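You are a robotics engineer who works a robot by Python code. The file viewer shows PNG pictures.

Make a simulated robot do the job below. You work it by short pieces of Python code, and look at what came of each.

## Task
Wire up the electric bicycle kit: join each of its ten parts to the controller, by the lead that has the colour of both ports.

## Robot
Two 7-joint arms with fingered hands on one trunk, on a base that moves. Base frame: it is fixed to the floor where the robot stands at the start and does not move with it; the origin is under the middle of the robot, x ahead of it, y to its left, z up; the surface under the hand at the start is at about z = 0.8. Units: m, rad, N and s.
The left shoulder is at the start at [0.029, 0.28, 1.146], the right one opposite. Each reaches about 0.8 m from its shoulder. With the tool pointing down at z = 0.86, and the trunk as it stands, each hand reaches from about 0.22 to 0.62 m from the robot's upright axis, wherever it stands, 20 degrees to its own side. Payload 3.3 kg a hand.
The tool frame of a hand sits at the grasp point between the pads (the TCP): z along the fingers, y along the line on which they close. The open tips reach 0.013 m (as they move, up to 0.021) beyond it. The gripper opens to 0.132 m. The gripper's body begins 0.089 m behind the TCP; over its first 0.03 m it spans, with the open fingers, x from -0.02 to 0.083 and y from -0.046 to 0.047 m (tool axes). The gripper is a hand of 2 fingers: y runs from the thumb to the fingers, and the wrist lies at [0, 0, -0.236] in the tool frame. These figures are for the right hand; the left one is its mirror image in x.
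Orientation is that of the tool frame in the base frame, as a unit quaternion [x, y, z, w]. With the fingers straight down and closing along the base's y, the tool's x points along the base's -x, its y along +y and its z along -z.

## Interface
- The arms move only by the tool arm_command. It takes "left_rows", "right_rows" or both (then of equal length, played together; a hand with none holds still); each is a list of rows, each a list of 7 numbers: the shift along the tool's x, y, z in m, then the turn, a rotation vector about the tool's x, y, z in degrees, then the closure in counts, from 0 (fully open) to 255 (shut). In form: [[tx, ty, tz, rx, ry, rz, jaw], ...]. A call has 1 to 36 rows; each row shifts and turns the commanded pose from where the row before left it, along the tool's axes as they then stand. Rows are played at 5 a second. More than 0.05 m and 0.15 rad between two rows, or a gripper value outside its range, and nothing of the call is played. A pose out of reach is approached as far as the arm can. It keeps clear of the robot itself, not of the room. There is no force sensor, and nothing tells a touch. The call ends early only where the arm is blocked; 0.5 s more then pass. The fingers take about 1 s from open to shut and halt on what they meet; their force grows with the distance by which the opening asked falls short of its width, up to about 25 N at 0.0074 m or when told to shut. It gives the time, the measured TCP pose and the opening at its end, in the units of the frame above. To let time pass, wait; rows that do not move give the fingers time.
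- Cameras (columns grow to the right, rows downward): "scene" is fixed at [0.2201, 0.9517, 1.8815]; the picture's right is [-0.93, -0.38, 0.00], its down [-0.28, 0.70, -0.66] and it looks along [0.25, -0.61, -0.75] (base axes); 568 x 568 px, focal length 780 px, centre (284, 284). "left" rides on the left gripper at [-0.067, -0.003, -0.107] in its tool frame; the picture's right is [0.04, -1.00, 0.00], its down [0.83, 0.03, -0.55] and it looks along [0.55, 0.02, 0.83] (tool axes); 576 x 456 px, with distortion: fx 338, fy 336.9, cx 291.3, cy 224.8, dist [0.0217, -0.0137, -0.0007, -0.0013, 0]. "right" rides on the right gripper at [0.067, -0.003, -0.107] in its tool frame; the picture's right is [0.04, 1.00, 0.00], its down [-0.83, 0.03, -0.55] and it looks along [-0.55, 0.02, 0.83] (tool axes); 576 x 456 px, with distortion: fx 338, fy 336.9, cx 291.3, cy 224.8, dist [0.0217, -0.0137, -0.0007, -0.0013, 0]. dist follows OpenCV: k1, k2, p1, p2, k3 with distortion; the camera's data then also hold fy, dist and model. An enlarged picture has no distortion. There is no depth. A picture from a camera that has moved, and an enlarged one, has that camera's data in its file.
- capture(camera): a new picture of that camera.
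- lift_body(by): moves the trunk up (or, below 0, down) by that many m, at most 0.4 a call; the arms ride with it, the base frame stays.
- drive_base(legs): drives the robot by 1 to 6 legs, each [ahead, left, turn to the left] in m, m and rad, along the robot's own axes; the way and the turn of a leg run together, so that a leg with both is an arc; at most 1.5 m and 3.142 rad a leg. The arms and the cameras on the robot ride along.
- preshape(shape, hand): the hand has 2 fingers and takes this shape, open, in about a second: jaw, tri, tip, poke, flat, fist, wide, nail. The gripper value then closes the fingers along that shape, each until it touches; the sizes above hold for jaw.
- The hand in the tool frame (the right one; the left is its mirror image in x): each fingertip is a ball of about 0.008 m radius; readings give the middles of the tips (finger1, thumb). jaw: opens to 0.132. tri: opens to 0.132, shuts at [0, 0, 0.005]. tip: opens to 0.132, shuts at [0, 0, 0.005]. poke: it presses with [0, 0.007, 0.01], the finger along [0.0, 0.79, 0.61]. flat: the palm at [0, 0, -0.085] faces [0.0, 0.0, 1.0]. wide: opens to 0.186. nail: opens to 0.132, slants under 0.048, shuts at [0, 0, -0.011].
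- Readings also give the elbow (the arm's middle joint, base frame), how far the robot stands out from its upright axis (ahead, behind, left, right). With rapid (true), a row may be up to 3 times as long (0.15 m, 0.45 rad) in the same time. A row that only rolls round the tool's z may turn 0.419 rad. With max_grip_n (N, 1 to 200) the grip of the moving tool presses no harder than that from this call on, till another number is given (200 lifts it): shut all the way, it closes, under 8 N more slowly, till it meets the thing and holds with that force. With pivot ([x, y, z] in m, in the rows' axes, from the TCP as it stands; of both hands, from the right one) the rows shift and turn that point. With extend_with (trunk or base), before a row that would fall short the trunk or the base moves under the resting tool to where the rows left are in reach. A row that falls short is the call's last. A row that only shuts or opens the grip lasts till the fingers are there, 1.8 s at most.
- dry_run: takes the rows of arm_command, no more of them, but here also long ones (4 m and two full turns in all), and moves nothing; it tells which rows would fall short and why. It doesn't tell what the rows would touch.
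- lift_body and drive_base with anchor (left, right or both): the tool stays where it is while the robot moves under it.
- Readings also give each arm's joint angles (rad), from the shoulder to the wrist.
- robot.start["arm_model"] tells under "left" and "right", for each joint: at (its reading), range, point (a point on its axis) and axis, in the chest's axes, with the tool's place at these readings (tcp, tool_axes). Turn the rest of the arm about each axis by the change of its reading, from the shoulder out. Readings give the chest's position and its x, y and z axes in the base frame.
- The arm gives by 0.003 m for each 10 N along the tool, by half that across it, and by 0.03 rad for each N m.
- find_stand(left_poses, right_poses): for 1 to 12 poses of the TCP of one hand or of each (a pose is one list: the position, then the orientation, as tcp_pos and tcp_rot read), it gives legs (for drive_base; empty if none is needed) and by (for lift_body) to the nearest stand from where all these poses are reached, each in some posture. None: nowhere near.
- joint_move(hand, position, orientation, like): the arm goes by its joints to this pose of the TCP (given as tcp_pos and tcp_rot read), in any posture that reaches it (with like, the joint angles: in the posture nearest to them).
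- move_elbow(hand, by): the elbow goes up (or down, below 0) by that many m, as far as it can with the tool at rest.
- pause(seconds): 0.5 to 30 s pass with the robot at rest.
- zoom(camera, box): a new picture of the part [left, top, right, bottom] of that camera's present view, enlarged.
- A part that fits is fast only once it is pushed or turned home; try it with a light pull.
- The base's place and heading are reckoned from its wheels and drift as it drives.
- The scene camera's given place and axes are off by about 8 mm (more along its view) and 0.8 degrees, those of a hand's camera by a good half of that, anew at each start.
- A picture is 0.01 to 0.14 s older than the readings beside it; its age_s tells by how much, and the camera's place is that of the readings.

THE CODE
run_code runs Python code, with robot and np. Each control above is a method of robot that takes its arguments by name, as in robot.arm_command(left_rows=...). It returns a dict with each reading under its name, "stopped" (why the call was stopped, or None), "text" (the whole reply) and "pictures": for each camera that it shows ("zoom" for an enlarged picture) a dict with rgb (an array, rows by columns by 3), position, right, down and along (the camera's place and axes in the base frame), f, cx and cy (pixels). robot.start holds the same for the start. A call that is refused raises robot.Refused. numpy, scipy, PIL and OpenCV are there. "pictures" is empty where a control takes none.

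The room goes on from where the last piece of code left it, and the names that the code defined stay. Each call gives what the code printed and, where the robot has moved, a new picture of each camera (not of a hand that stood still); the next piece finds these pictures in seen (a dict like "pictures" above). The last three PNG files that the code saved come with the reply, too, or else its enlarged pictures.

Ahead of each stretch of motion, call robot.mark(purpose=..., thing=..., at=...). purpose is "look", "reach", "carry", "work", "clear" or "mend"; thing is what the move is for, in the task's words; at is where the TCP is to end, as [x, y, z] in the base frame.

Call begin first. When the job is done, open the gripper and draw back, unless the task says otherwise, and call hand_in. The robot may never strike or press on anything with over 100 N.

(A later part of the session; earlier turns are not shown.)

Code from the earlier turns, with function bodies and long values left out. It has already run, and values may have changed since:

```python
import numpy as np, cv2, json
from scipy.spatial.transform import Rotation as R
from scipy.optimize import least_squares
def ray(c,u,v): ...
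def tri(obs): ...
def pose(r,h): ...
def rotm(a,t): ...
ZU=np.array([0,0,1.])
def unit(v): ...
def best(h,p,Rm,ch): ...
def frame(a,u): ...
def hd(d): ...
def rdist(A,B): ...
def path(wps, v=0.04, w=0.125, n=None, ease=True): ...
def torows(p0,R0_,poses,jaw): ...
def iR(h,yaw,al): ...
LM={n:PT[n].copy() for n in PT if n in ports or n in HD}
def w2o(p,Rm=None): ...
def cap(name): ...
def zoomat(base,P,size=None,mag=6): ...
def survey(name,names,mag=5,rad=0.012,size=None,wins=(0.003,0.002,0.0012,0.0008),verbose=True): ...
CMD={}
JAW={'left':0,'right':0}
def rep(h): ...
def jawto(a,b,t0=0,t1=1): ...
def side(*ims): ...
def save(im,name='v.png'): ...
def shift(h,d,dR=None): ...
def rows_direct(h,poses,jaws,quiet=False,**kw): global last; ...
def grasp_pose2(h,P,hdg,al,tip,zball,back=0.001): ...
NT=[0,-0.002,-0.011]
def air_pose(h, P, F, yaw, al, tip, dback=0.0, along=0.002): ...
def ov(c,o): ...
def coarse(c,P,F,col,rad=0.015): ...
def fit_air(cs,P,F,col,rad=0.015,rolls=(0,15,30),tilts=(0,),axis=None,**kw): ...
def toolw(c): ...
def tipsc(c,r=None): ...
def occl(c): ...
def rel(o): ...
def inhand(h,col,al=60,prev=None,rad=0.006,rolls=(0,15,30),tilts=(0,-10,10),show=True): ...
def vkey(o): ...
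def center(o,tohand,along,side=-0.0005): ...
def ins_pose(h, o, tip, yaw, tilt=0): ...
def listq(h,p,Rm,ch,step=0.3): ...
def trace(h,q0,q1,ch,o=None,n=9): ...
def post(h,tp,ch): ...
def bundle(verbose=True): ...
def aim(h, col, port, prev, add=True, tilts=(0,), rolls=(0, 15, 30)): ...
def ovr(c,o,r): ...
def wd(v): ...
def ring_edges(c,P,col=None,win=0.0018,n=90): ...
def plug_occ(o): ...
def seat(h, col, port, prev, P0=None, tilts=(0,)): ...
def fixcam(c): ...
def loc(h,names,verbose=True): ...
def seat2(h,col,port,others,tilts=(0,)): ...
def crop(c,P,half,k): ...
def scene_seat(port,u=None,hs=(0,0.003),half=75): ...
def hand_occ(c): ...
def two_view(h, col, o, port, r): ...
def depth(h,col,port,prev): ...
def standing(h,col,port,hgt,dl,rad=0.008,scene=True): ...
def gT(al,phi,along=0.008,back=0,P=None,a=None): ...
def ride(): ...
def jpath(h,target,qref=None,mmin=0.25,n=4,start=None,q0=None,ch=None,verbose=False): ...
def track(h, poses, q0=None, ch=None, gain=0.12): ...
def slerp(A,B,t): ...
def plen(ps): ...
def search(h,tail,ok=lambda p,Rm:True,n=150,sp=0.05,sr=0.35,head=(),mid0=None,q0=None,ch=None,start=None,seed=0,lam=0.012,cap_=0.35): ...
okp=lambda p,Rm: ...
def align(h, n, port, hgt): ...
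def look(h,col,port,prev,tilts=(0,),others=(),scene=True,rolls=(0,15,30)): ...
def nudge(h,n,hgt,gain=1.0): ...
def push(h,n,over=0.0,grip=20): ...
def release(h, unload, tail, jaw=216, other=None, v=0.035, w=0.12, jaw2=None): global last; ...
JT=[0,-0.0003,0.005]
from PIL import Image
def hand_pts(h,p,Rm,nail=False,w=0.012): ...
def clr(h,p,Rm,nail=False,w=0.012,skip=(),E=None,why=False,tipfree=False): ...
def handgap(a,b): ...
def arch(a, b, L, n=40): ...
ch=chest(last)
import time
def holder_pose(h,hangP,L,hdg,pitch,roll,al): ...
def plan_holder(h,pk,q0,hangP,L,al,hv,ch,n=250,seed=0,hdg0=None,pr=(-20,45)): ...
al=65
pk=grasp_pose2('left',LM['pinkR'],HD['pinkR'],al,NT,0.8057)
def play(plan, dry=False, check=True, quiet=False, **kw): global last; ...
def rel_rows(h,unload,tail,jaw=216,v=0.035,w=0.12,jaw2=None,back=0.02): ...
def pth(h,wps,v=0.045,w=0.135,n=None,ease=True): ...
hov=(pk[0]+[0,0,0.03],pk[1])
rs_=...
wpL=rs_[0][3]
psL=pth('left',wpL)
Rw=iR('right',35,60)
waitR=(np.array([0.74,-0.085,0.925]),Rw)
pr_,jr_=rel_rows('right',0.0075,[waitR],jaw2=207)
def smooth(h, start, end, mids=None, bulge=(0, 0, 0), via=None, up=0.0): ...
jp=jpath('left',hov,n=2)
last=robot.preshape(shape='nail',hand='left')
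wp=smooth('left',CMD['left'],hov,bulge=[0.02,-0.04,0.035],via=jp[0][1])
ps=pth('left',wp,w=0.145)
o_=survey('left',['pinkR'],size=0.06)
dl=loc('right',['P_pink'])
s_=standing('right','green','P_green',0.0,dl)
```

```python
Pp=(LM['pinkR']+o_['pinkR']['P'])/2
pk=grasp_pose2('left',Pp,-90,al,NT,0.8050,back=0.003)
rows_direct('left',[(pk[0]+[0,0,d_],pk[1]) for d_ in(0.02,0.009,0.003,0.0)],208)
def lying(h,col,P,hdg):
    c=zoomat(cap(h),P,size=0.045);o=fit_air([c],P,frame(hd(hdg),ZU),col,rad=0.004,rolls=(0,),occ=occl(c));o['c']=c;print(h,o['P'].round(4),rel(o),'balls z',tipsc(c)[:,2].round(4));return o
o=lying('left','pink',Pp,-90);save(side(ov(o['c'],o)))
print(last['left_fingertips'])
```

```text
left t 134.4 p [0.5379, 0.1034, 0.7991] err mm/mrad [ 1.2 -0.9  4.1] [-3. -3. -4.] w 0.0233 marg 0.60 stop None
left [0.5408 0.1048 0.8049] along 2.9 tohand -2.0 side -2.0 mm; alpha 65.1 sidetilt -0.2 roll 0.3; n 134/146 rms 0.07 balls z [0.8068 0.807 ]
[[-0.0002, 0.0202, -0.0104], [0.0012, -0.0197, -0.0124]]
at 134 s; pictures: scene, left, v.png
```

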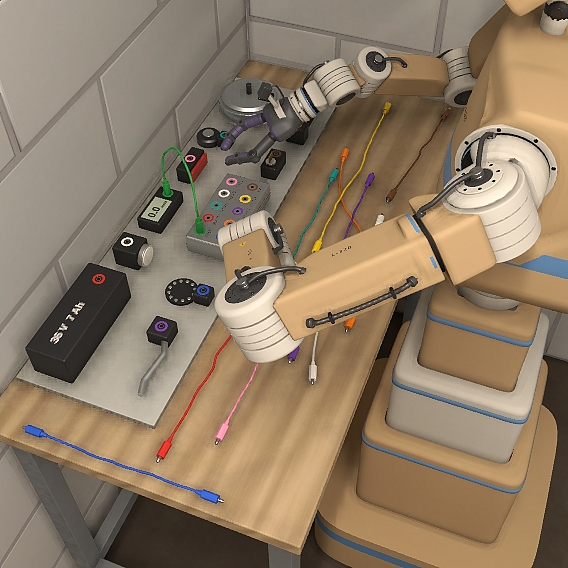

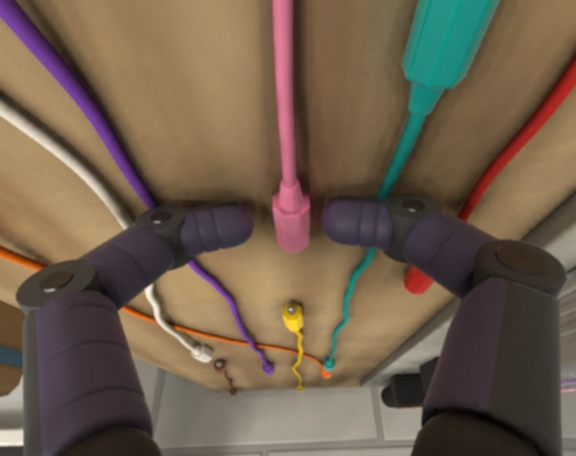

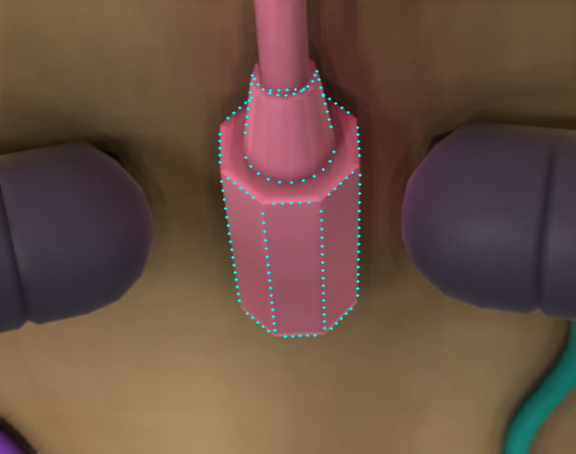

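```python
robot.mark(purpose='carry',thing='pink lead',at=[0.684,0.036,1.105])
rows_direct('left',[CMD['left']],255,max_grip_n=7)
o=inhand('left','pink',prev=o,rolls=(0,),tilts=(0,));save(side(ov(o['c'],o)));print(o['P'],last['left_fingertips'])
```

```text
left t 135.1 p [0.5381, 0.103, 0.7986] err mm/mrad [ 1.4 -1.3  3.6] [-0. -3. -4.] w 0.0142 marg 0.60 stop None
left along 2.2 tohand -1.2 side -0.1 mm; alpha 65.1 sidetilt -0.1 roll -2.4; n 116/131 rms 0.08
[0.53904632 0.10503992 0.80509936] [[0.0, 0.0145, -0.0114], [-0.0003, -0.0127, -0.0123]]
at 135 s; pictures: scene, left, v.png
```

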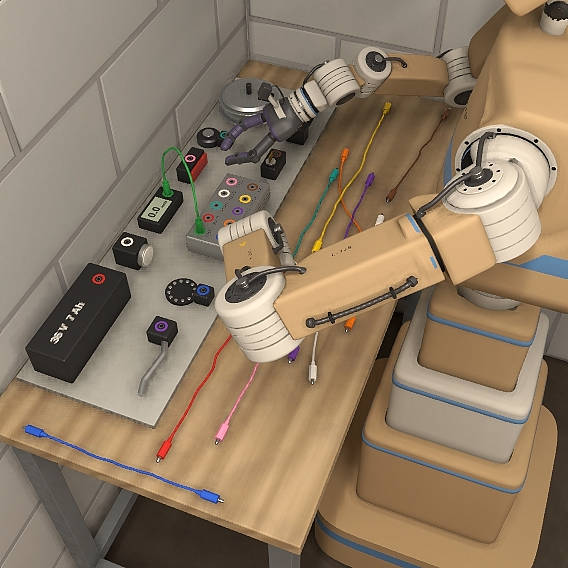

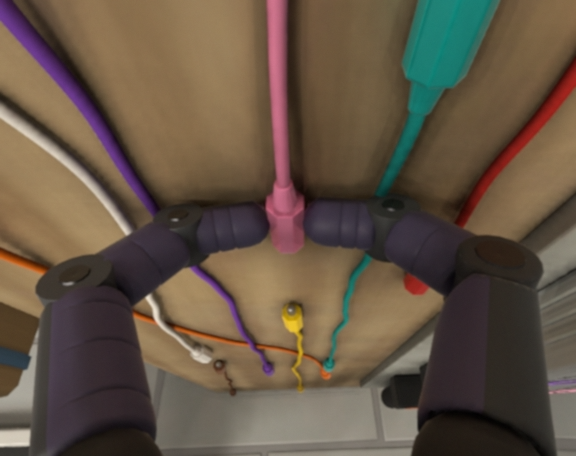

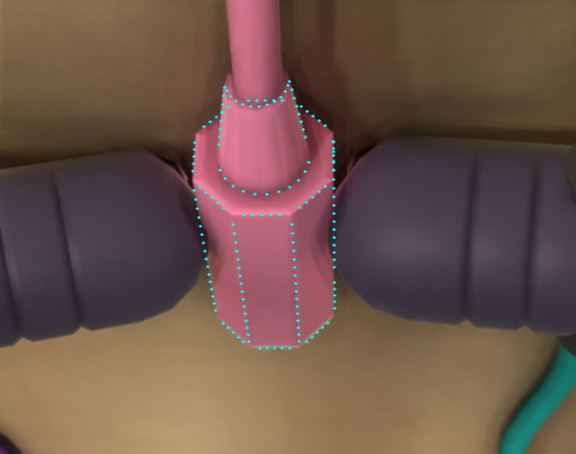

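```python
hangP=np.array([0.61,0.05,0.87]);H=holder_pose('left',hangP,0.305,3,40,-93,al);pk=CMD['left']
lift=[(pk[0]+[0,0,d_],pk[1]) for d_ in(0.006,0.014)];up=(pk[0]+[0,0,0.04],pk[1])
for mp,fr in(([0.58,0.10,1.0],0.55),([0.60,0.09,1.02],0.6),([0.57,0.11,1.02],0.5)):
    mid=(np.array(mp),slerp(pk[1],H[1],fr));psL=lift+path([lift[-1],up,mid,H],0.045,0.14);ms,qs,E=track('left',psL);print(len(psL),ms.round(2)[::2])
    preR=(hangP-Rw[:,2]*0.06-Rw@JT,Rw);psR=[CMD['right']]*10+pth('right',[preR],n=len(psL)-10)
    print(min(handgap(a,b) for a,b in zip(psL,psR)),min(clr('right',*x,w=0.024,why=True) for x in psR));play({'left':(psL,None),'right':(psR,None)},dry=True)
print(H[0],preR[0])
```

```text
23 [0.58 0.54 0.46 0.5  0.58 0.66 0.74 0.72 0.68 0.64 0.6  0.57]
0.11344031532276262 (50.8, 'ctl')
23 rows; ok
23 [0.58 0.54 0.46 0.5  0.58 0.66 0.74 0.77 0.72 0.67 0.61 0.57]
0.11452937801947706 (50.8, 'ctl')
23 rows; ok
23 [0.58 0.54 0.46 0.5  0.58 0.66 0.68 0.66 0.64 0.61 0.58 0.57]
0.12103764742775545 (50.8, 'ctl')
23 rows; ok
[0.67537324 0.04540782 1.10858817] [0.56406065 0.01746669 0.9025    ]
at 135 s; pictures: scene
```

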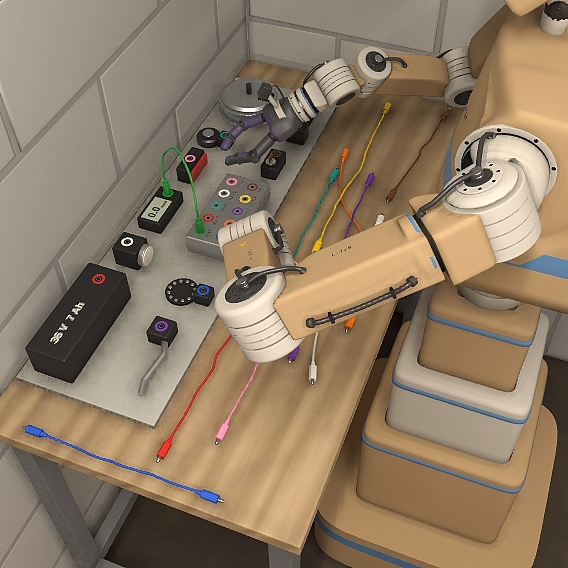

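```python
mid=(np.array([0.575,0.105,1.02]),slerp(pk[1],H[1],0.55));psL=lift+path([lift[-1],up,mid,H],0.04,0.13,n=25)
psR=[CMD['right']]*12+pth('right',[preR],n=len(psL)-12)
play({'left':(psL,None),'right':(psR,None)})
oL=inhand('left','pink',prev=o,rolls=(0,),tilts=(0,-10,10));save(side(ov(oL['c'],oL)))
```

```text
left t 141.1 p [0.675, 0.0463, 1.1102] err mm/mrad [-0.4  0.9  1.6] [ 0. -0.  3.] w 0.0081 marg 0.56 stop None
right t 141.1 p [0.563, 0.0184, 0.9014] err mm/mrad [-1.1  0.9 -1.1] [-1. -1.  1.] w 0.024 marg 0.52 stop None
left along 2.9 tohand -0.5 side -0.0 mm; alpha 74.1 sidetilt 4.8 roll 22.2; n 56/111 rms 0.14
at 141 s; pictures: scene, right, left, v.png
```

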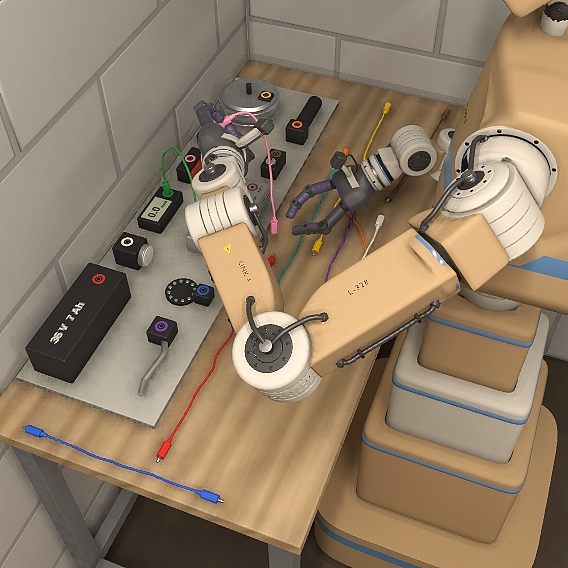

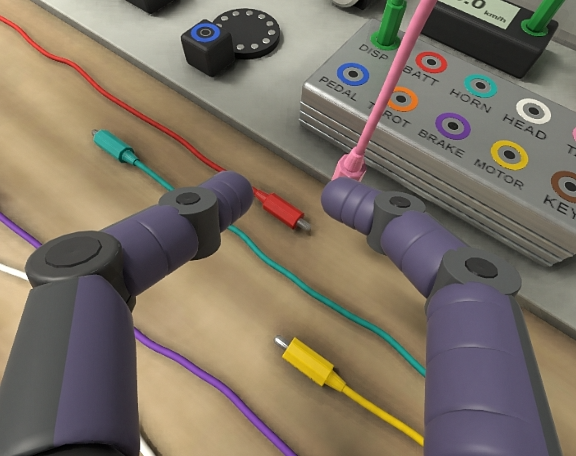

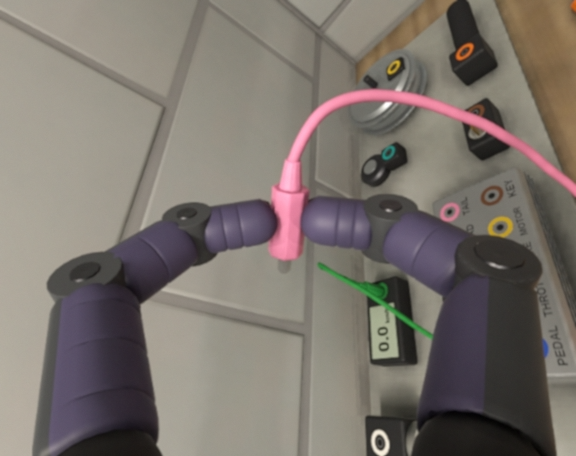

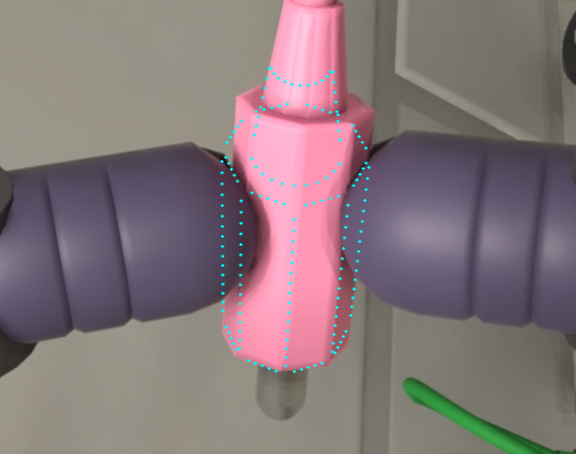

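```python
oL=inhand('left','pink',prev=o,rolls=(0,20),tilts=(0,-15,15,-30,30,-45,45))
cR_=cap('right');cS=cap('scene');cr=zoomat(cR_,np.array([0.62,0.04,0.865]),size=0.06)
Pg=tri([(cR_,348,172),(cS,274,227)]);print(Pg)
oR=fit_air([cr,zoomat(cS,Pg[0])],Pg[0],frame(-ZU,-Rw[:,2]),'pink',rad=0.006,occ=occl(cr));oR['c']=cr;print(oR['P'],oR['F'][:,0],rel(oR))
save(side(ov(oL['c'],oL),ov(cr,oR),ov(crop(oR['cs'][1],oR['P'],75,3),oR)))
```

```text
left along 1.5 tohand -4.5 side -0.4 mm; alpha 100.7 sidetilt 6.5 roll -22.1; n 87/121 rms 0.11
(array([0.61134637, 0.01560859, 0.87082904]), [0.003330714534187015, 0.003330714534187049])
[0.61381322 0.01528961 0.86911687] [ 0.01870274  0.00649775 -0.99980397] along 32.7 tohand -32.4 side 28.5 mm; alpha 58.9 sidetilt 0.2 roll 12.5; n 71/89 rms 0.08
at 144 s; pictures: v.png
```

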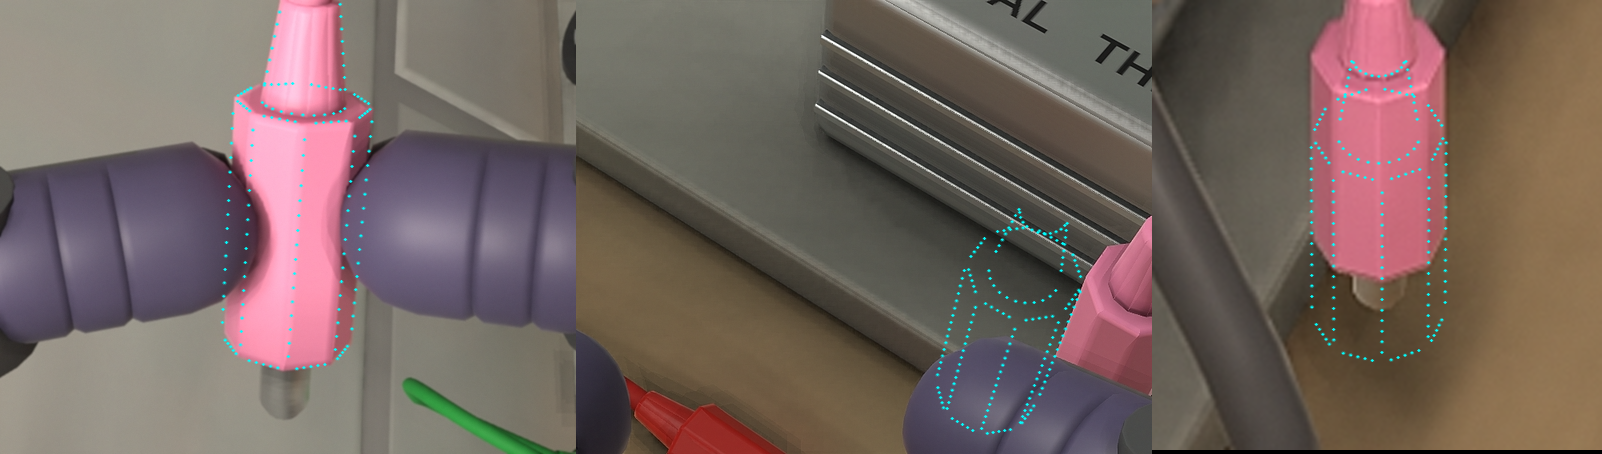

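```python
print(oL['F'][:,0],oL['P'])
ims=[]
for i in range(6):
    r_=robot.capture(camera='right');ims.append(r_['pictures']['right']['rgb'][60:260,250:450]);print(r_.get('t'),end=' ');time.sleep(0.15)
Image.fromarray(np.hstack(ims)).save('v.png')
```

```text
[ 0.63831183  0.62123309 -0.45456294] [0.67552074 0.05257112 1.10892583]
None None None None None None
at 144 s; pictures: v.png
```

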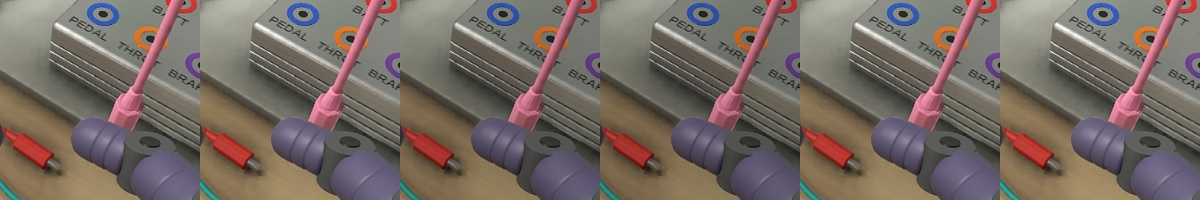

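```python
def find_hang(h,col,guess,rad=0.03,scene=True,F=None,rolls=(0,15,30)):
    b=cap(h);Rm=toolw(b)[1];F=frame(-ZU,-Rm[:,2]) if F is None else F;P=np.array(guess,float)
    bs=[b]+([cap('scene')] if scene else [])
    if rad>0.012:
        cs=[zoomat(x,P,size=2*rad+0.05) for x in bs];hits=[(c,*coarse(c,P,F,col,rad)[0]) for c in cs]
        if scene: P,e=tri(hits);print('tri',P.round(4),np.round(e,4))
        else: P=cs[0]['p']+ray(*hits[0])*np.linalg.norm(P-cs[0]['p'])
    cs=[zoomat(x,P,size=0.05) for x in bs];o=fit_air(cs,P,F,col,rad=min(rad,0.008),rolls=rolls,occ=hand_occ(cs[0]));o['c']=cs[0]
    print(o['P'].round(4),'tilt',np.degrees(o['F'][:2,0]).round(1),rel(o),[len(E) for E in o['Es']])
    o['im']=side(*([ov(cs[0],o)]+([ov(crop(cs[1],o['P'],75,3),o)] if scene else [])));return o
oR=find_hang('right','pink',[0.616,0.015,0.879]);save(oR['im'])
def elastica(L,pitch,lg,n=60,tipm=0.08):
    # cable leaves the held plug's cone along -a (a pitched down by pitch); gives the free plug's centre (aside, up) and its tilt from hanging straight
    Lc=L-0.046;ds=Lc/n;th0=np.radians(pitch);s_=(np.arange(n)+.5)*ds;th=th0+(-np.pi/2-th0)*(1-np.exp(-s_/0.04));W=(Lc-s_+tipm)/lg**3
    f=lambda th:np.r_[np.diff(np.r_[2*th0-th[0],th,th[-1]],2)/ds**2-W*np.cos(th)]*lg**2
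    th=least_squares(f,th).x;X=np.cumsum(np.c_[np.cos(th),np.sin(th)]*ds,0)+0.023*np.array([np.cos(th0),np.sin(th0)])
    return X[-1]+0.023*np.array([np.cos(th[-1]),np.sin(th[-1])]),np.degrees(th[-1])+90,X
d_=oR['P']-oL['P'];print(d_,np.hypot(*d_[:2]))
for lg in(0.04,0.05,0.06,0.07): print(lg,elastica(0.305,27,lg)[:2])
```

```text
tri [0.6204 0.0051 0.873 ] [0.0038 0.0038]
[0.6189 0.0031 0.871 ] tilt [0.3 0.2] along 30.2 tohand -30.0 side 41.4 mm; alpha 59.7 sidetilt -0.0 roll 13.2; n 163/217 rms 0.10 [104, 113]
[-0.05666669 -0.04949766 -0.23793391] 0.07524049563359451
0.04 (array([ 0.04484621, -0.25833844]), np.float64(0.0001726634123997428))
0.05 (array([ 0.05517596, -0.25272216]), np.float64(0.010478865083726419))
0.06 (array([ 0.06721295, -0.24638714]), np.float64(0.12412807649064916))
0.07 (array([ 0.08127795, -0.23929151]), np.float64(0.6270200976799032))
at 144 s; pictures: v.png
```

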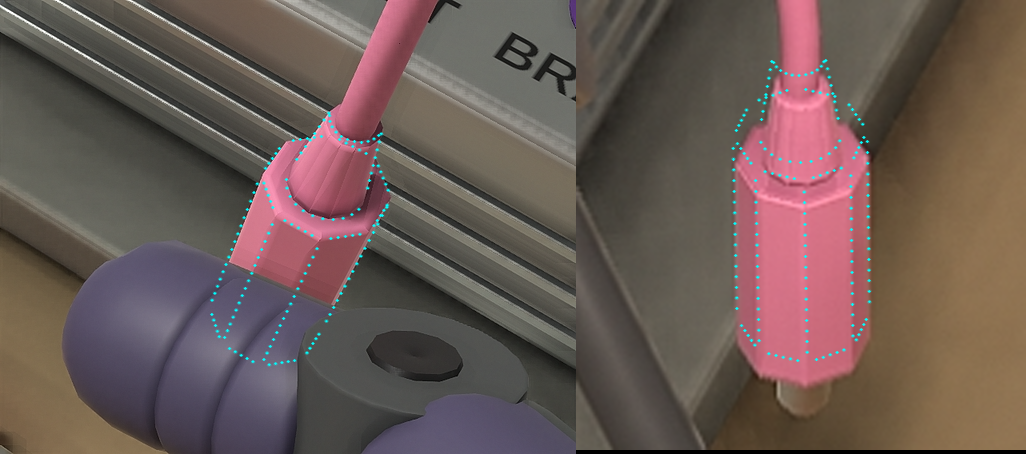

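```python
LG=0.067
o1=find_hang('right','pink',oR['P'],rad=0.004,scene=False,F=oR['F'],rolls=(0,))
Pm=(o1['P']+oR['P'])/2
g=air_pose('right',Pm,oR['F'],30,60,JT,dback=-0.001,along=0.005);print(np.degrees(np.arctan2(g[1][1,2],g[1][0,2])))
fz=unit(g[1][:,2]*[1,1,0]);pre=(g[0]-fz*0.026+[0,0,0.004],g[1])
robot.mark(purpose='reach',thing='pink lead',at=[float(x) for x in g[0]])
play({'right':(pth('right',[pre,g],v=0.018),jawto(207,192,0,0.4))})
o1=find_hang('right','pink',Pm,rad=0.01,scene=False,F=oR['F']);time.sleep(0.3);o2=find_hang('right','pink',Pm,rad=0.01,scene=False,F=oR['F']);save(side(o1['im'],o2['im']))
```

```text
[0.6203 0.0033 0.8695] tilt [0.5 0. ] along 31.9 tohand -31.2 side 42.0 mm; alpha 59.6 sidetilt 0.2 roll 12.6; n 80/105 rms 0.10 [105]
48.03027918422331
right t 145.1 p [0.6159, 0.0037, 0.8772] err mm/mrad [-0.   1.6 -0.5] [-2.  3. -3.] w 0.0319 marg 0.69 stop None
[0.6193 0.0024 0.8691] tilt [1.2 0.4] along 6.9 tohand 2.7 side 0.5 mm; alpha 59.2 sidetilt 0.5 roll -0.5; n 124/148 rms 0.09 [148]
[0.6193 0.0024 0.8691] tilt [1.2 0.4] along 6.9 tohand 2.7 side 0.5 mm; alpha 59.2 sidetilt 0.5 roll -0.6; n 125/148 rms 0.08 [148]
at 145 s; pictures: scene, right, v.png
```

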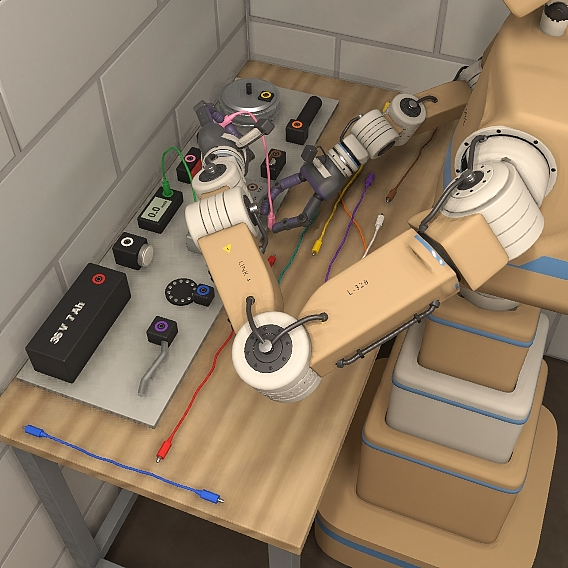

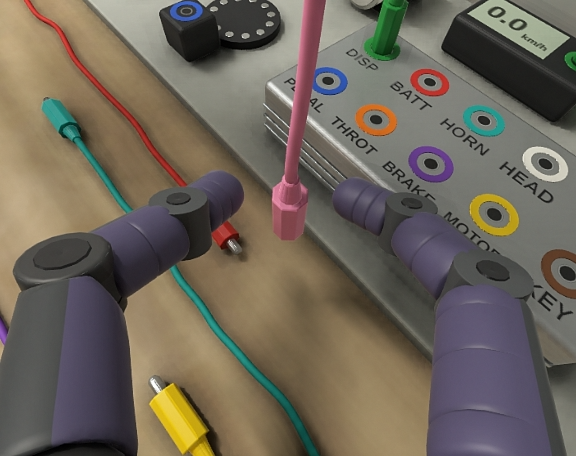

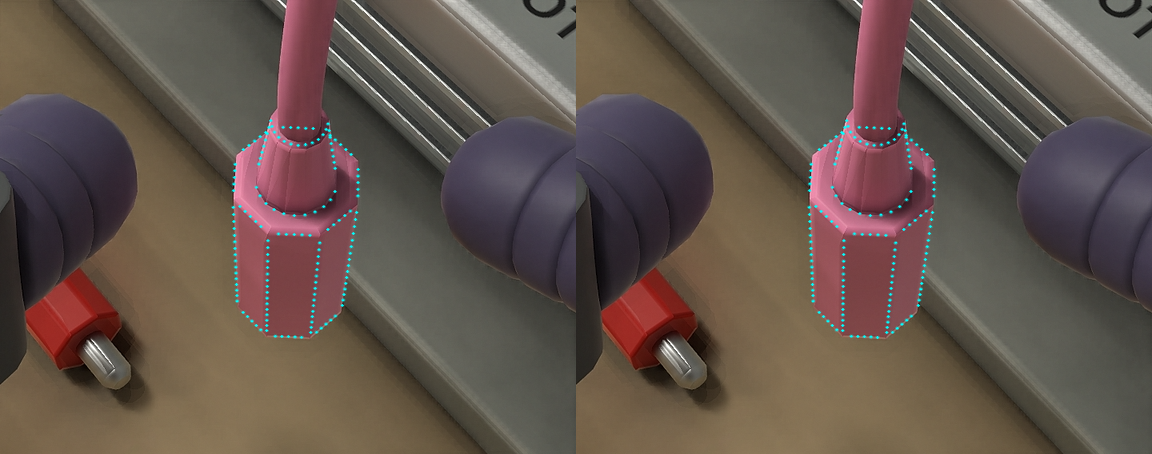

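```python
g=shift('right',center(o2,0.0005,0.0055))
rows_direct('right',[g,g,g],[207,207,255],max_grip_n=5)
oR=inhand('right','pink',prev=o2,rolls=(0,),tilts=(0,-10,10));save(side(ov(oR['c'],oR)))
```

```text
right t 146.9 p [0.6153, 0.001, 0.875] err mm/mrad [ 0.1  1.1 -1.3] [ 0. -0. -5.] w 0.0103 marg 0.68 stop None
right along 5.2 tohand 0.3 side -0.9 mm; alpha 59.1 sidetilt 0.1 roll 0.5; n 108/130 rms 0.08
at 147 s; pictures: scene, right, v.png
```

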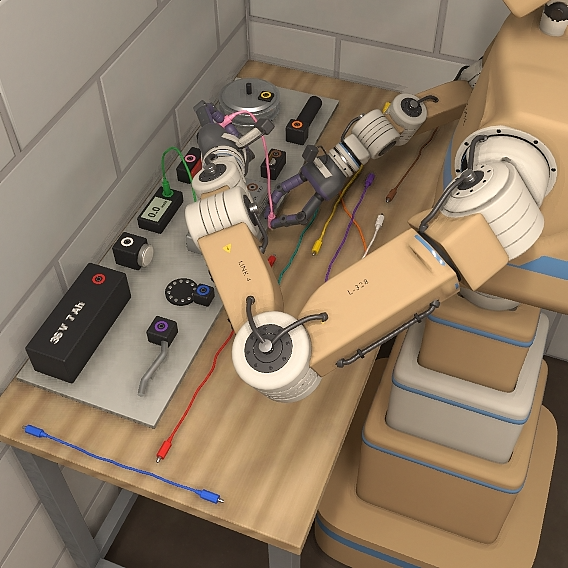

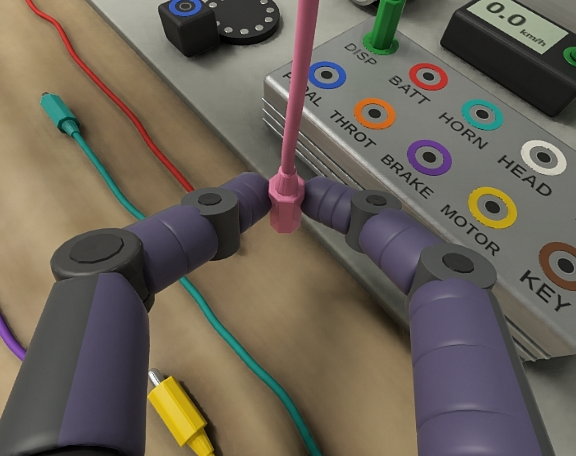

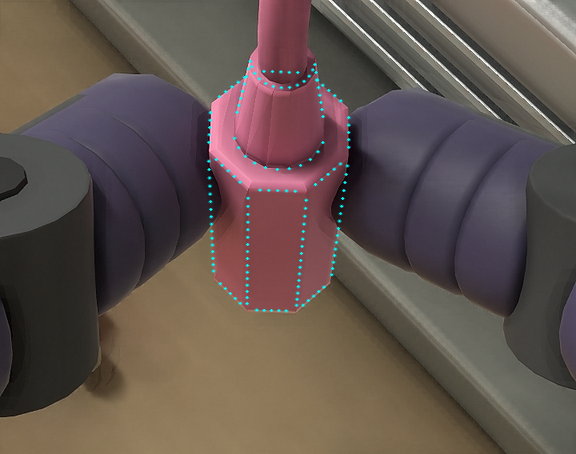

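```python
def tiltR(Rm,d,deg): return rotm(unit(np.cross(ZU,d)),np.radians(deg))@Rm
def plug_pose(h,o,P,Rm): return w2o(np.array(P)-Rm@o['Pt'],Rm)
for pt in(60,70,80): print(pt,[ (np.round(elastica(L_,pt,LG)[0],3),round(elastica(L_,pt,LG)[1],1)) for L_ in(0.305,0.39,0.465)])
spot=np.array([0.655,-0.03,0.90]);dB=unit(np.array([0.15,1,0.]));e_,_,_=elastica(0.305,68,LG)
RB=tiltR(ins_pose('right',oR,[0,0,0],40)[1],dB,22);B=plug_pose('right',oR,spot-dB*e_[0]-ZU*e_[1],RB);print(B[0],RB@oR['Ft'][:,0],post('right',B,ch))
RA=iR('left',40,60);A=plug_pose('left',oL,spot,RA);print(A[0],RA@oL['Ft'][:,0],post('left',A,ch),clr('left',*A,w=0.132,why=True))
for bl in(0,0.02,0.04):
    wl=smooth('left',CMD['left'],A,bulge=[0,bl,0]);wr=smooth('right',CMD['right'],B,bulge=[0,-bl,0]);n_=12
    pl=pth('left',wl,n=n_);pr=pth('right',wr,n=n_);print(len(pth('left',wl)),len(pth('right',wr)),min(handgap(a,b) for a,b in zip(pl,pr)),track('left',pl)[0].min(),track('right',pr)[0].min());play({'left':(pl,None),'right':(pr,None)},dry=True)
```

```text
60 [(array([ 0.076, -0.215]), np.float64(0.6)), (array([ 0.067, -0.306]), np.float64(0.0)), (array([ 0.062, -0.385]), np.float64(0.0))]
70 [(array([ 0.074, -0.208]), np.float64(0.6)), (array([ 0.065, -0.299]), np.float64(0.0)), (array([ 0.059, -0.379]), np.float64(0.0))]
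80 [(array([ 0.071, -0.201]), np.float64(0.7)), (array([ 0.062, -0.294]), np.float64(0.0)), (array([ 0.056, -0.373]), np.float64(0.0))]
[ 0.64055807 -0.10217062  1.11774857] [-0.05556931 -0.37046208 -0.92718385] 0.22 [ 2.    0.45 -1.63  2.22 -1.25 -0.38 -2.19] elbow [ 0.48 -0.4   1.37]
[ 0.65915424 -0.03248595  0.89859064] [-0.42397146  0.50376632 -0.75264048] 0.74 [ 0.48  0.34 -1.09  1.77 -0.04 -0.75  2.25] elbow [0.37 0.33 1.01] (22.6, 'cab_green')
10 8 0.025874716220036148 0.522399723554116 -2.0
12 rows; ['right hand would fall short: row 6, 7, 8, 9, 10, 11, 12 (row 6: joint 5, 7 at its end (1 is at the shoulder); short by 0.01 m and 0.017 rad; another posture of the arm reaches the last pose; with extend_with the robot looks for a place from which the rows are in reach)']
10 8 0.06262030016396156 0.5117912198005068 -2.0
12 rows; ['right hand would fall short: row 6, 7, 8, 9, 10, 11, 12 (row 6: joint 7 at its end (1 is at the shoulder); short by 0.006 m and 0.017 rad; another posture of the arm reaches the last pose; with extend_with the robot looks for a place from which the rows are in reach)']
10 8 0.10105631116229732 0.5035698582682282 -2.0
12 rows; ['right hand would fall short: row 7, 8, 9, 10, 11, 12 (row 7: joint 5, 7 at its end (1 is at the shoulder); short by 0.021 m and 0.035 rad; another posture of the arm reaches the last pose; with extend_with the robot looks for a place from which the rows are in reach)']
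at 147 s; pictures: scene
```

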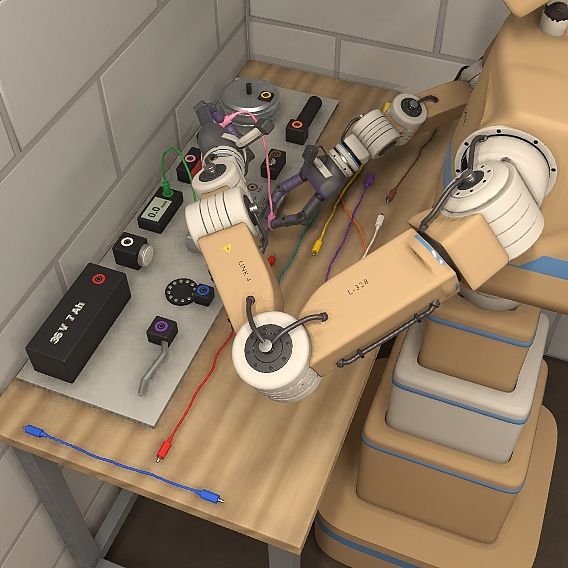

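```python
ELA={}
def ela(L,pitch):
    if L not in ELA: ELA[L]=np.array([elastica(L,p_,LG)[0] for p_ in np.arange(-60,91,15)])
    return np.array([np.interp(pitch,np.arange(-60,91,15),ELA[L][:,i]) for i in(0,1)])
def hold_from(h,o,spot,L,Rm):
    # tool pose with orientation Rm from which the free plug hangs at spot; also the plug's pitch and how far the hand's side points up
    a=Rm@o['Ft'][:,0];pt=np.degrees(np.arcsin(-a[2]));e=ela(L,pt);d=-unit(a*[1,1,0]);u=unit(-Rm[:,2]+a*(a@Rm[:,2]))
    return plug_pose(h,o,np.array(spot)-d*e[0]-ZU*e[1],Rm),pt,u[2]
def plan_hold2(h,o,spot,L,start,q0,end,ch,n=300,seed=0,pmax=66,umin=-0.05,head=(),R0=None,sr=0.6,extra=lambda H:0):
    rg=np.random.default_rng(seed);res=[];R0=start[1] if R0 is None else R0
    for i in range(n):
        Rm=R.from_rotvec(rg.normal(0,sr,3)).as_matrix()@R0 if i<n*0.55 or not res else R.from_rotvec(rg.normal(0,0.12,3)).as_matrix()@max(res,key=lambda r:r[0])[1][1]
        H,pt,uz=hold_from(h,o,spot,L,Rm)
        if pt>pmax or pt<-40 or uz<umin*np.cos(np.radians(pt)) or best(h,*H,ch)[0]<0.2: continue
        p1=path([start]+list(head)+[H],0.05,0.15,ease=False);p2=path([H,end],0.05,0.15,ease=False);ms,qs,E=track(h,p1+p2,q0,ch)
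        rot=rdist(start[1],Rm)+rdist(Rm,end[1]);res.append((min(ms.min(),0.42)-0.1*rot+extra(H),H,pt,uz,ms[:len(p1)].min(),ms[len(p1):].min(),len(p1),len(p2),qs[len(p1)-1]))
    return sorted(res,key=lambda r:-r[0])
hvR=ins_pose('right',oR,LM['P_pink']+[0,0,0.032],28)
rs_=plan_hold2('right',oR,spot,0.305,CMD['right'],None,hvR,ch,n=400)
for r in rs_[:4]: print(round(r[0],2),r[1][0].round(3),r[1][1][:,2].round(2),(r[1][1]@oR['Ft'][:,0]).round(2),np.round(r[2:8],2),r[8].round(2))
B=rs_[0][1]
for bl in(0,0.02,0.04):
    wl=smooth('left',CMD['left'],A,bulge=[0,bl,0]);wr=smooth('right',CMD['right'],B,bulge=[0,-bl,0]);n_=12
    pl=pth('left',wl,n=n_);pr=pth('right',wr,n=n_);print(len(pth('left',wl)),len(pth('right',wr)),min(handgap(a,b) for a,b in zip(pl,pr)),track('left',pl)[0].min(),track('right',pr)[0].min());play({'left':(pl,None),'right':(pr,None)},dry=True)
```

```text
0.29 [ 0.718 -0.062  1.121] [ 0.59  0.68 -0.44] [ 0.43 -0.19 -0.88] [ 6.218e+01 -1.000e-02  4.200e-01  5.400e-01  6.000e+00  6.000e+00] [ 1.04  0.5  -0.73  1.9  -1.04 -0.5   2.52]
0.28 [ 0.719 -0.06   1.121] [ 0.58  0.69 -0.43] [ 0.44 -0.18 -0.88] [ 6.179e+01 -2.000e-02  4.200e-01  5.400e-01  6.000e+00  6.000e+00] [ 1.02  0.49 -0.7   1.88 -1.04 -0.5   2.47]
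0.28 [ 0.716 -0.067  1.123] [ 0.63  0.64 -0.45] [ 0.46 -0.25 -0.85] [5.872e+01 1.000e-02 4.200e-01 5.200e-01 6.000e+00 6.000e+00] [ 1.08  0.52 -0.78  1.95 -1.04 -0.58  2.55]
0.28 [ 0.716 -0.066  1.123] [ 0.62  0.64 -0.45] [ 0.46 -0.24 -0.86] [5.893e+01 1.000e-02 4.200e-01 5.300e-01 6.000e+00 6.000e+00] [ 1.06  0.51 -0.76  1.94 -1.04 -0.56  2.53]
10 8 0.0007256701653229614 0.522399723554116 0.421688888888889
12 rows; ok
10 8 0.04017429766681312 0.5117912198005068 0.44815813418694095
12 rows; ok
10 8 0.08063888202070604 0.5035698582682282 0.44815813418694184
12 rows; ok
at 147 s; pictures: scene
```

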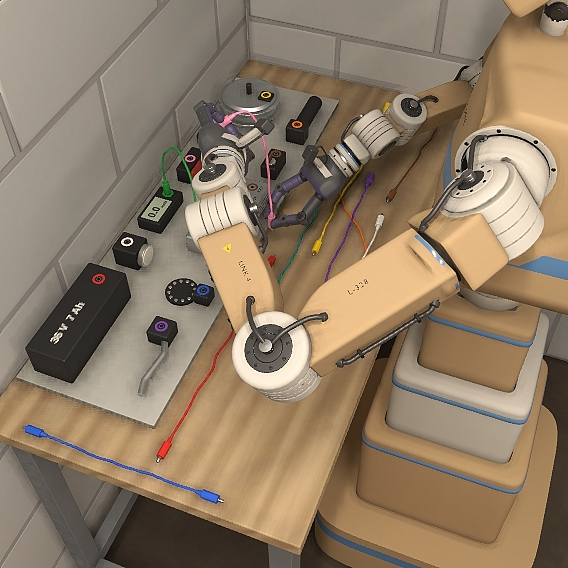

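```python
bl=0.035;wl=smooth('left',CMD['left'],A,bulge=[0,bl,0]);wr=smooth('right',CMD['right'],B,bulge=[0,-bl,0]);n_=13
pl=pth('left',wl,n=n_);pr=pth('right',wr,n=n_)
robot.mark(purpose='carry',thing='pink lead',at=[float(x) for x in B[0]])
play({'left':(pl,None),'right':(pr,None)},max_grip_n=12)
oR=inhand('right','pink',prev=oR,rolls=(0,),tilts=(0,-10,10));save(side(ov(oR['c'],oR)))
```

```text
left t 150.9 p [0.6594, -0.0306, 0.9012] err mm/mrad [0.2 1.9 2.6] [-1. -7. -1.] w 0.0072 marg 0.70 stop None
right t 150.9 p [0.7169, -0.0612, 1.1193] err mm/mrad [-1.4  0.5 -1.4] [-1.  1. -3.] w 0.0093 marg 0.38 stop None
right along 5.5 tohand 0.2 side -0.7 mm; alpha 62.4 sidetilt 1.1 roll 0.6; n 110/122 rms 0.07
at 151 s; pictures: scene, right, left, v.png
```

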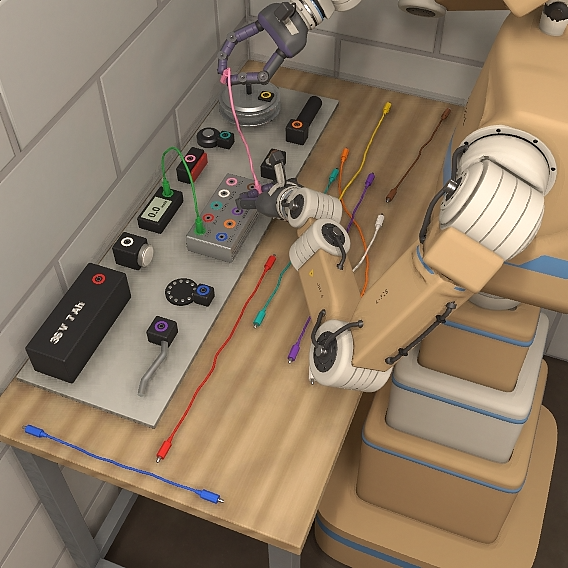

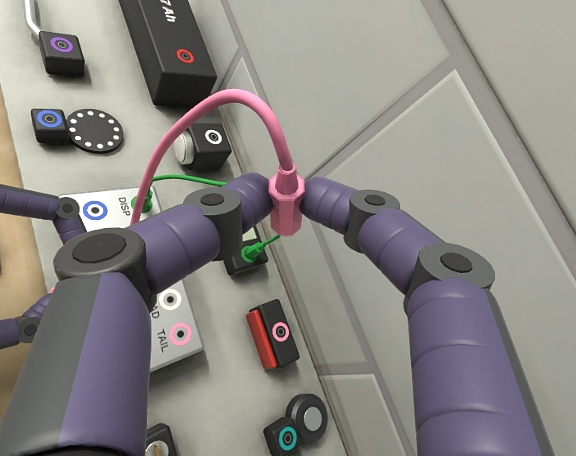

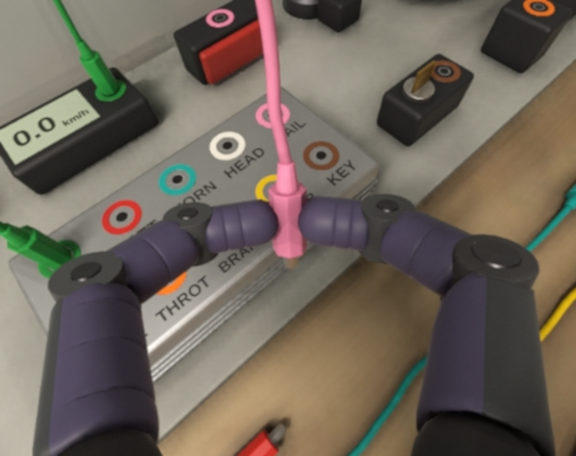

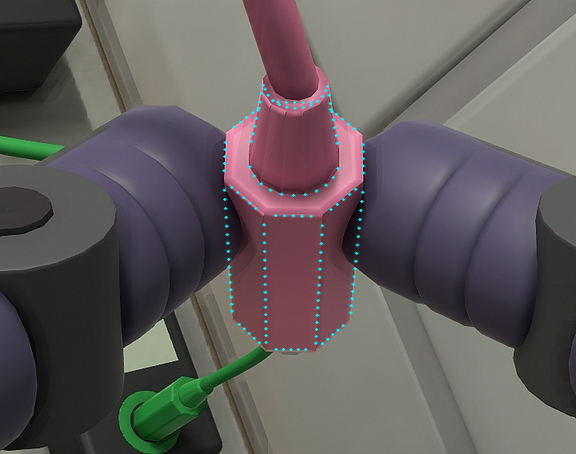

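```python
robot.mark(purpose='reach',thing='pink lead',at=[0.645,-0.02,0.905])
last=robot.preshape(shape='jaw',hand='left');JAW['left']=0;print(last['t'],last['left_width'])
ims=[]
for i in range(8):
    r_=robot.capture(camera='left');ims.append(r_['pictures']['left']['rgb'][100:340,215:365]);time.sleep(0.2)
Image.fromarray(np.hstack(ims)).save('v.png')
```

```text
152.2 0.1253
at 155 s; pictures: scene, left, v.png
```

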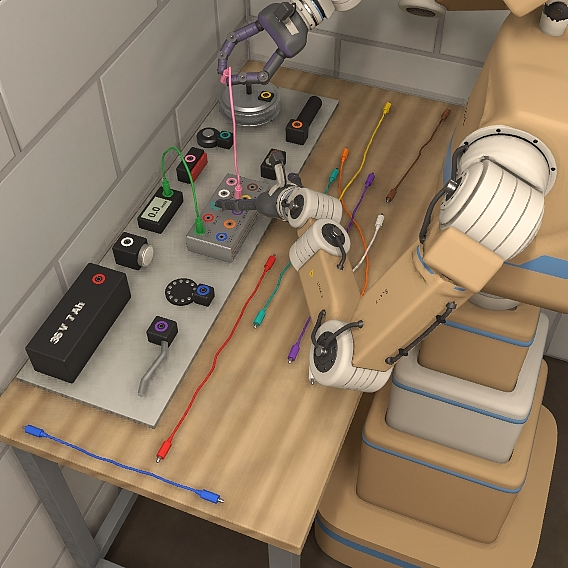

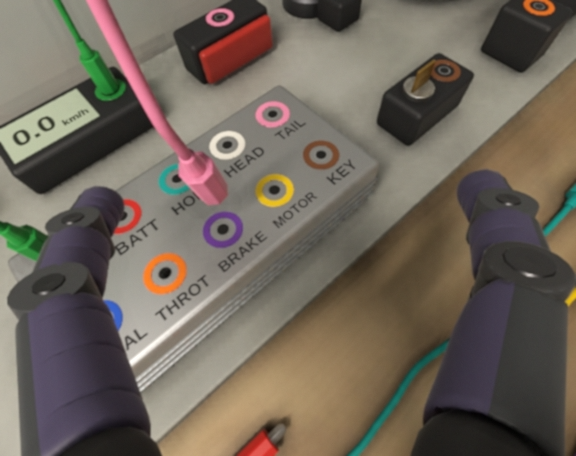

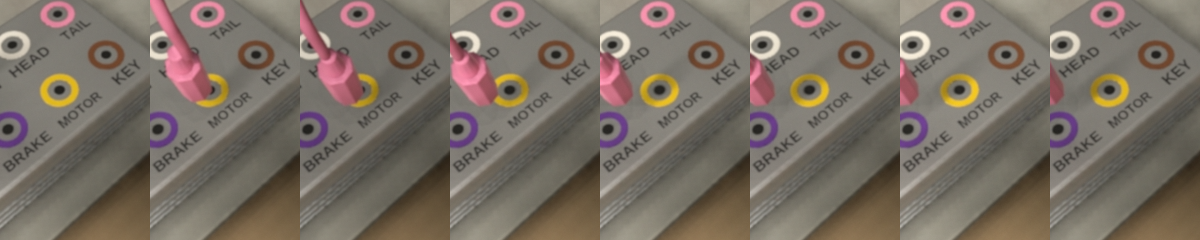

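```python
cl=cap('left');cS=cap('scene');Pg,e=tri([(cl,203,177),(cS,238,191)]);print(Pg,e)
def fit_tilted(h,col,P,F,scene=True,tl=(0,15,-15,30,-30)):
    b=cap(h);Rm=toolw(b)[1];cs=[zoomat(x,P,size=0.06) for x in [b]+([cap('scene')] if scene else [])]
    o=fit_air(cs,P,F,col,rad=0.008,tilts=tl,axis=Rm[:,1],occ=hand_occ(cs[0]));o['c']=cs[0]
    print(o['P'].round(4),'tilt',np.degrees(o['F'][:2,0]).round(1),rel(o),[len(E) for E in o['Es']])
    o['im']=side(*([ov(cs[0],o)]+([ov(crop(cs[1],o['P'],75,3),o)] if scene else [])));return o
oL=fit_tilted('left','pink',Pg,frame(-ZU,-CMD['left'][1][:,2]));save(oL['im'])
```

```text
[ 0.69204895 -0.01628459  0.90093735] [0.0009850975133340084, 0.000985097513333898]
[ 0.694  -0.0157  0.8956] tilt [ 8.2 -7.8] along 2.6 tohand -11.8 side 34.9 mm; alpha 49.0 sidetilt -0.9 roll 2.9; n 186/265 rms 0.11 [153, 112]
at 155 s; pictures: v.png
```

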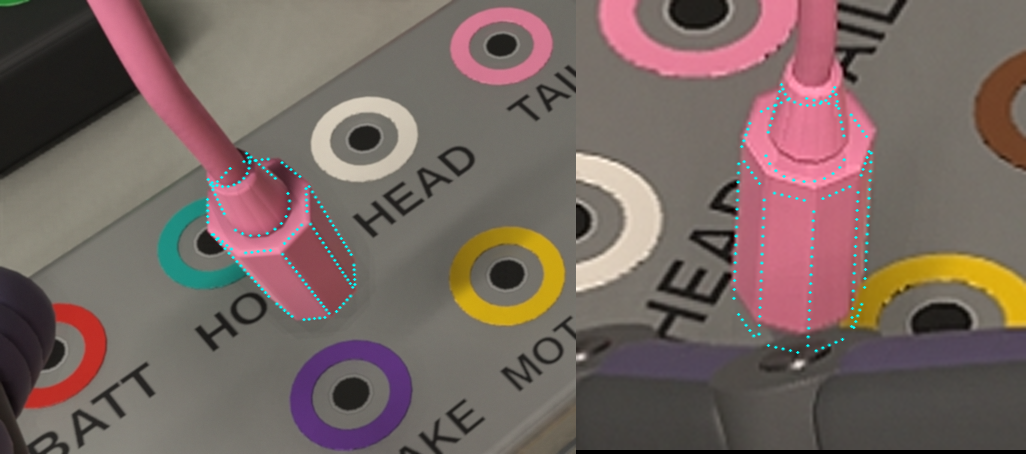

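```python
g=air_pose('left',oL['P']+[0,0,0.001],oL['F'],40,57,JT,dback=0.001,along=0.005);print(clr('left',*g,w=0.035,why=True))
play({'left':(pth('left',[g],n=5),jawto(0,188,0,1))})
def twice(h,col,o,rad=0.012):
    o1=find_hang(h,col,o['P'],rad=rad,scene=False,F=o['F']);o2=find_hang(h,col,o1['P'],rad=0.004,scene=False,F=o1['F'],rolls=(0,));return o1,o2
o1,o2=twice('left','pink',oL);save(side(o1['im'],o2['im']))
```

```text
(34.0, 'cab_green')
left t 157.1 p [0.6886, -0.0101, 0.9039] err mm/mrad [ 1.2 -0.5  0.8] [2. 3. 3.] w 0.0334 marg 0.76 stop None
[ 0.6944 -0.0136  0.8989] tilt [10.2 -7.5] along 2.3 tohand -0.7 side 1.0 mm; alpha 55.3 sidetilt 1.3 roll -0.5; n 125/149 rms 0.07 [149]
[ 0.6945 -0.0136  0.8989] tilt [10.1 -7.5] along 2.3 tohand -0.7 side 1.0 mm; alpha 55.3 sidetilt 1.3 roll -0.5; n 124/149 rms 0.07 [149]
at 157 s; pictures: scene, left, v.png
```

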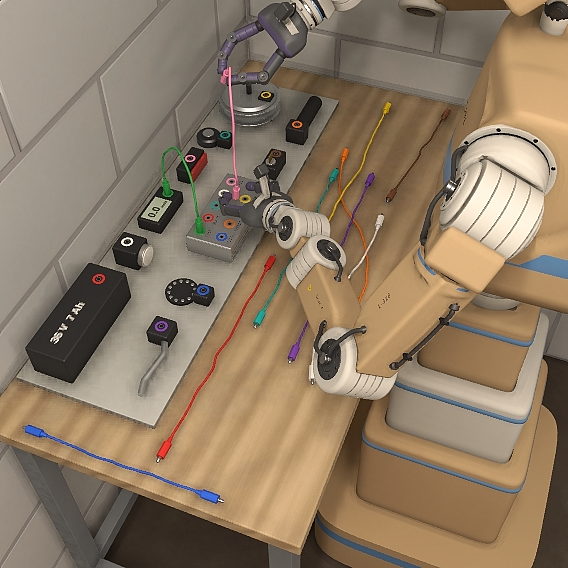

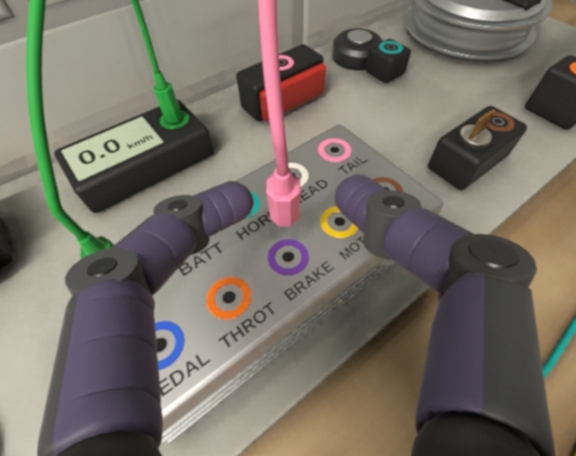

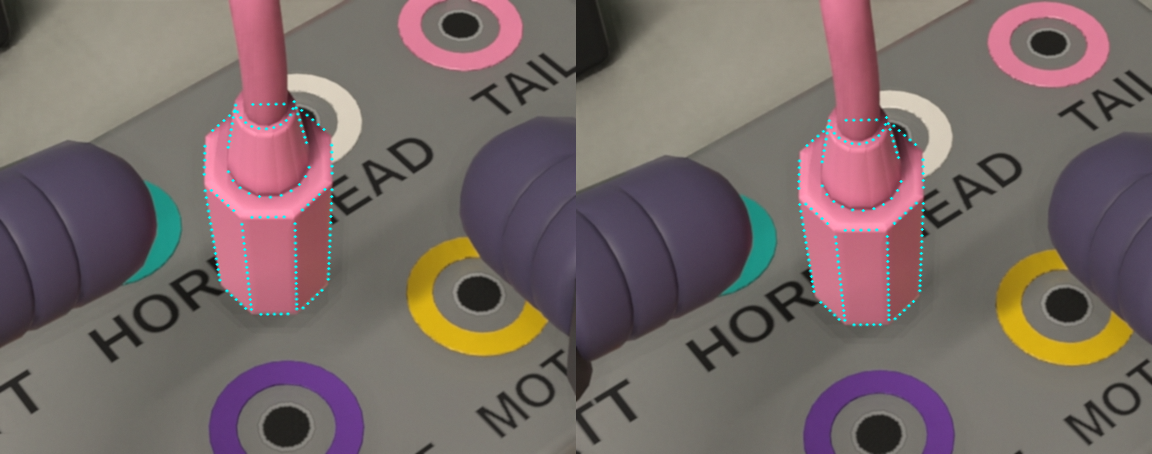

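```python
def grab(h,col,o,tohand=0.0005,along=0.0055):
    g=shift(h,center(o,tohand,along));rows_direct(h,[g,g,g],[207,207,255],max_grip_n=5)
    return inhand(h,col,prev=o,rolls=(0,),tilts=(0,-10,10))
oL=grab('left','pink',o2);save(side(ov(oL['c'],oL)))
hvR=ins_pose('right',oR,LM['P_pink']+[0,0,0.03],25);hvL=ins_pose('left',oL,LM['C_pink']+[0,0,0.03],30)
print(post('right',hvR,ch),clr('right',*hvR,why=True));print(post('left',hvL,ch),clr('left',*hvL,why=True),handgap(hvL,hvR))
pl=pth('left',smooth('left',CMD['left'],hvL,up=0.008),n=10);pr=pth('right',smooth('right',CMD['right'],hvR,bulge=[0.01,-0.015,0.01]),n=10)
print(min(handgap(a,b) for a,b in zip(pl,pr)),min(clr('right',*x,why=True) for x in pr),min(clr('left',*x,why=True) for x in pl));play({'left':(pl,None),'right':(pr,None)},dry=True)
```

```text
left t 158.9 p [0.6882, -0.0076, 0.9077] err mm/mrad [-0.5  1.2  1.2] [2. 3. 3.] w 0.0097 marg 0.76 stop None
left along 4.2 tohand 1.1 side -0.7 mm; alpha 55.1 sidetilt 0.9 roll -0.1; n 119/132 rms 0.08
0.62 [ 0.73  0.28 -0.89  1.15 -0.16 -0.41  2.38] elbow [ 0.43 -0.36  1.05] (39.0, 'rear')
0.40 [ 0.64 -0.   -1.04  1.34  0.   -0.86  2.25] elbow [0.41 0.24 1.03] (38.7, 'ctl') 0.030569584506388945
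0.03056958450638903 (39.0, 'rear') (38.6, 'cab_green')
10 rows; ok
at 159 s; pictures: scene, left, v.png
```

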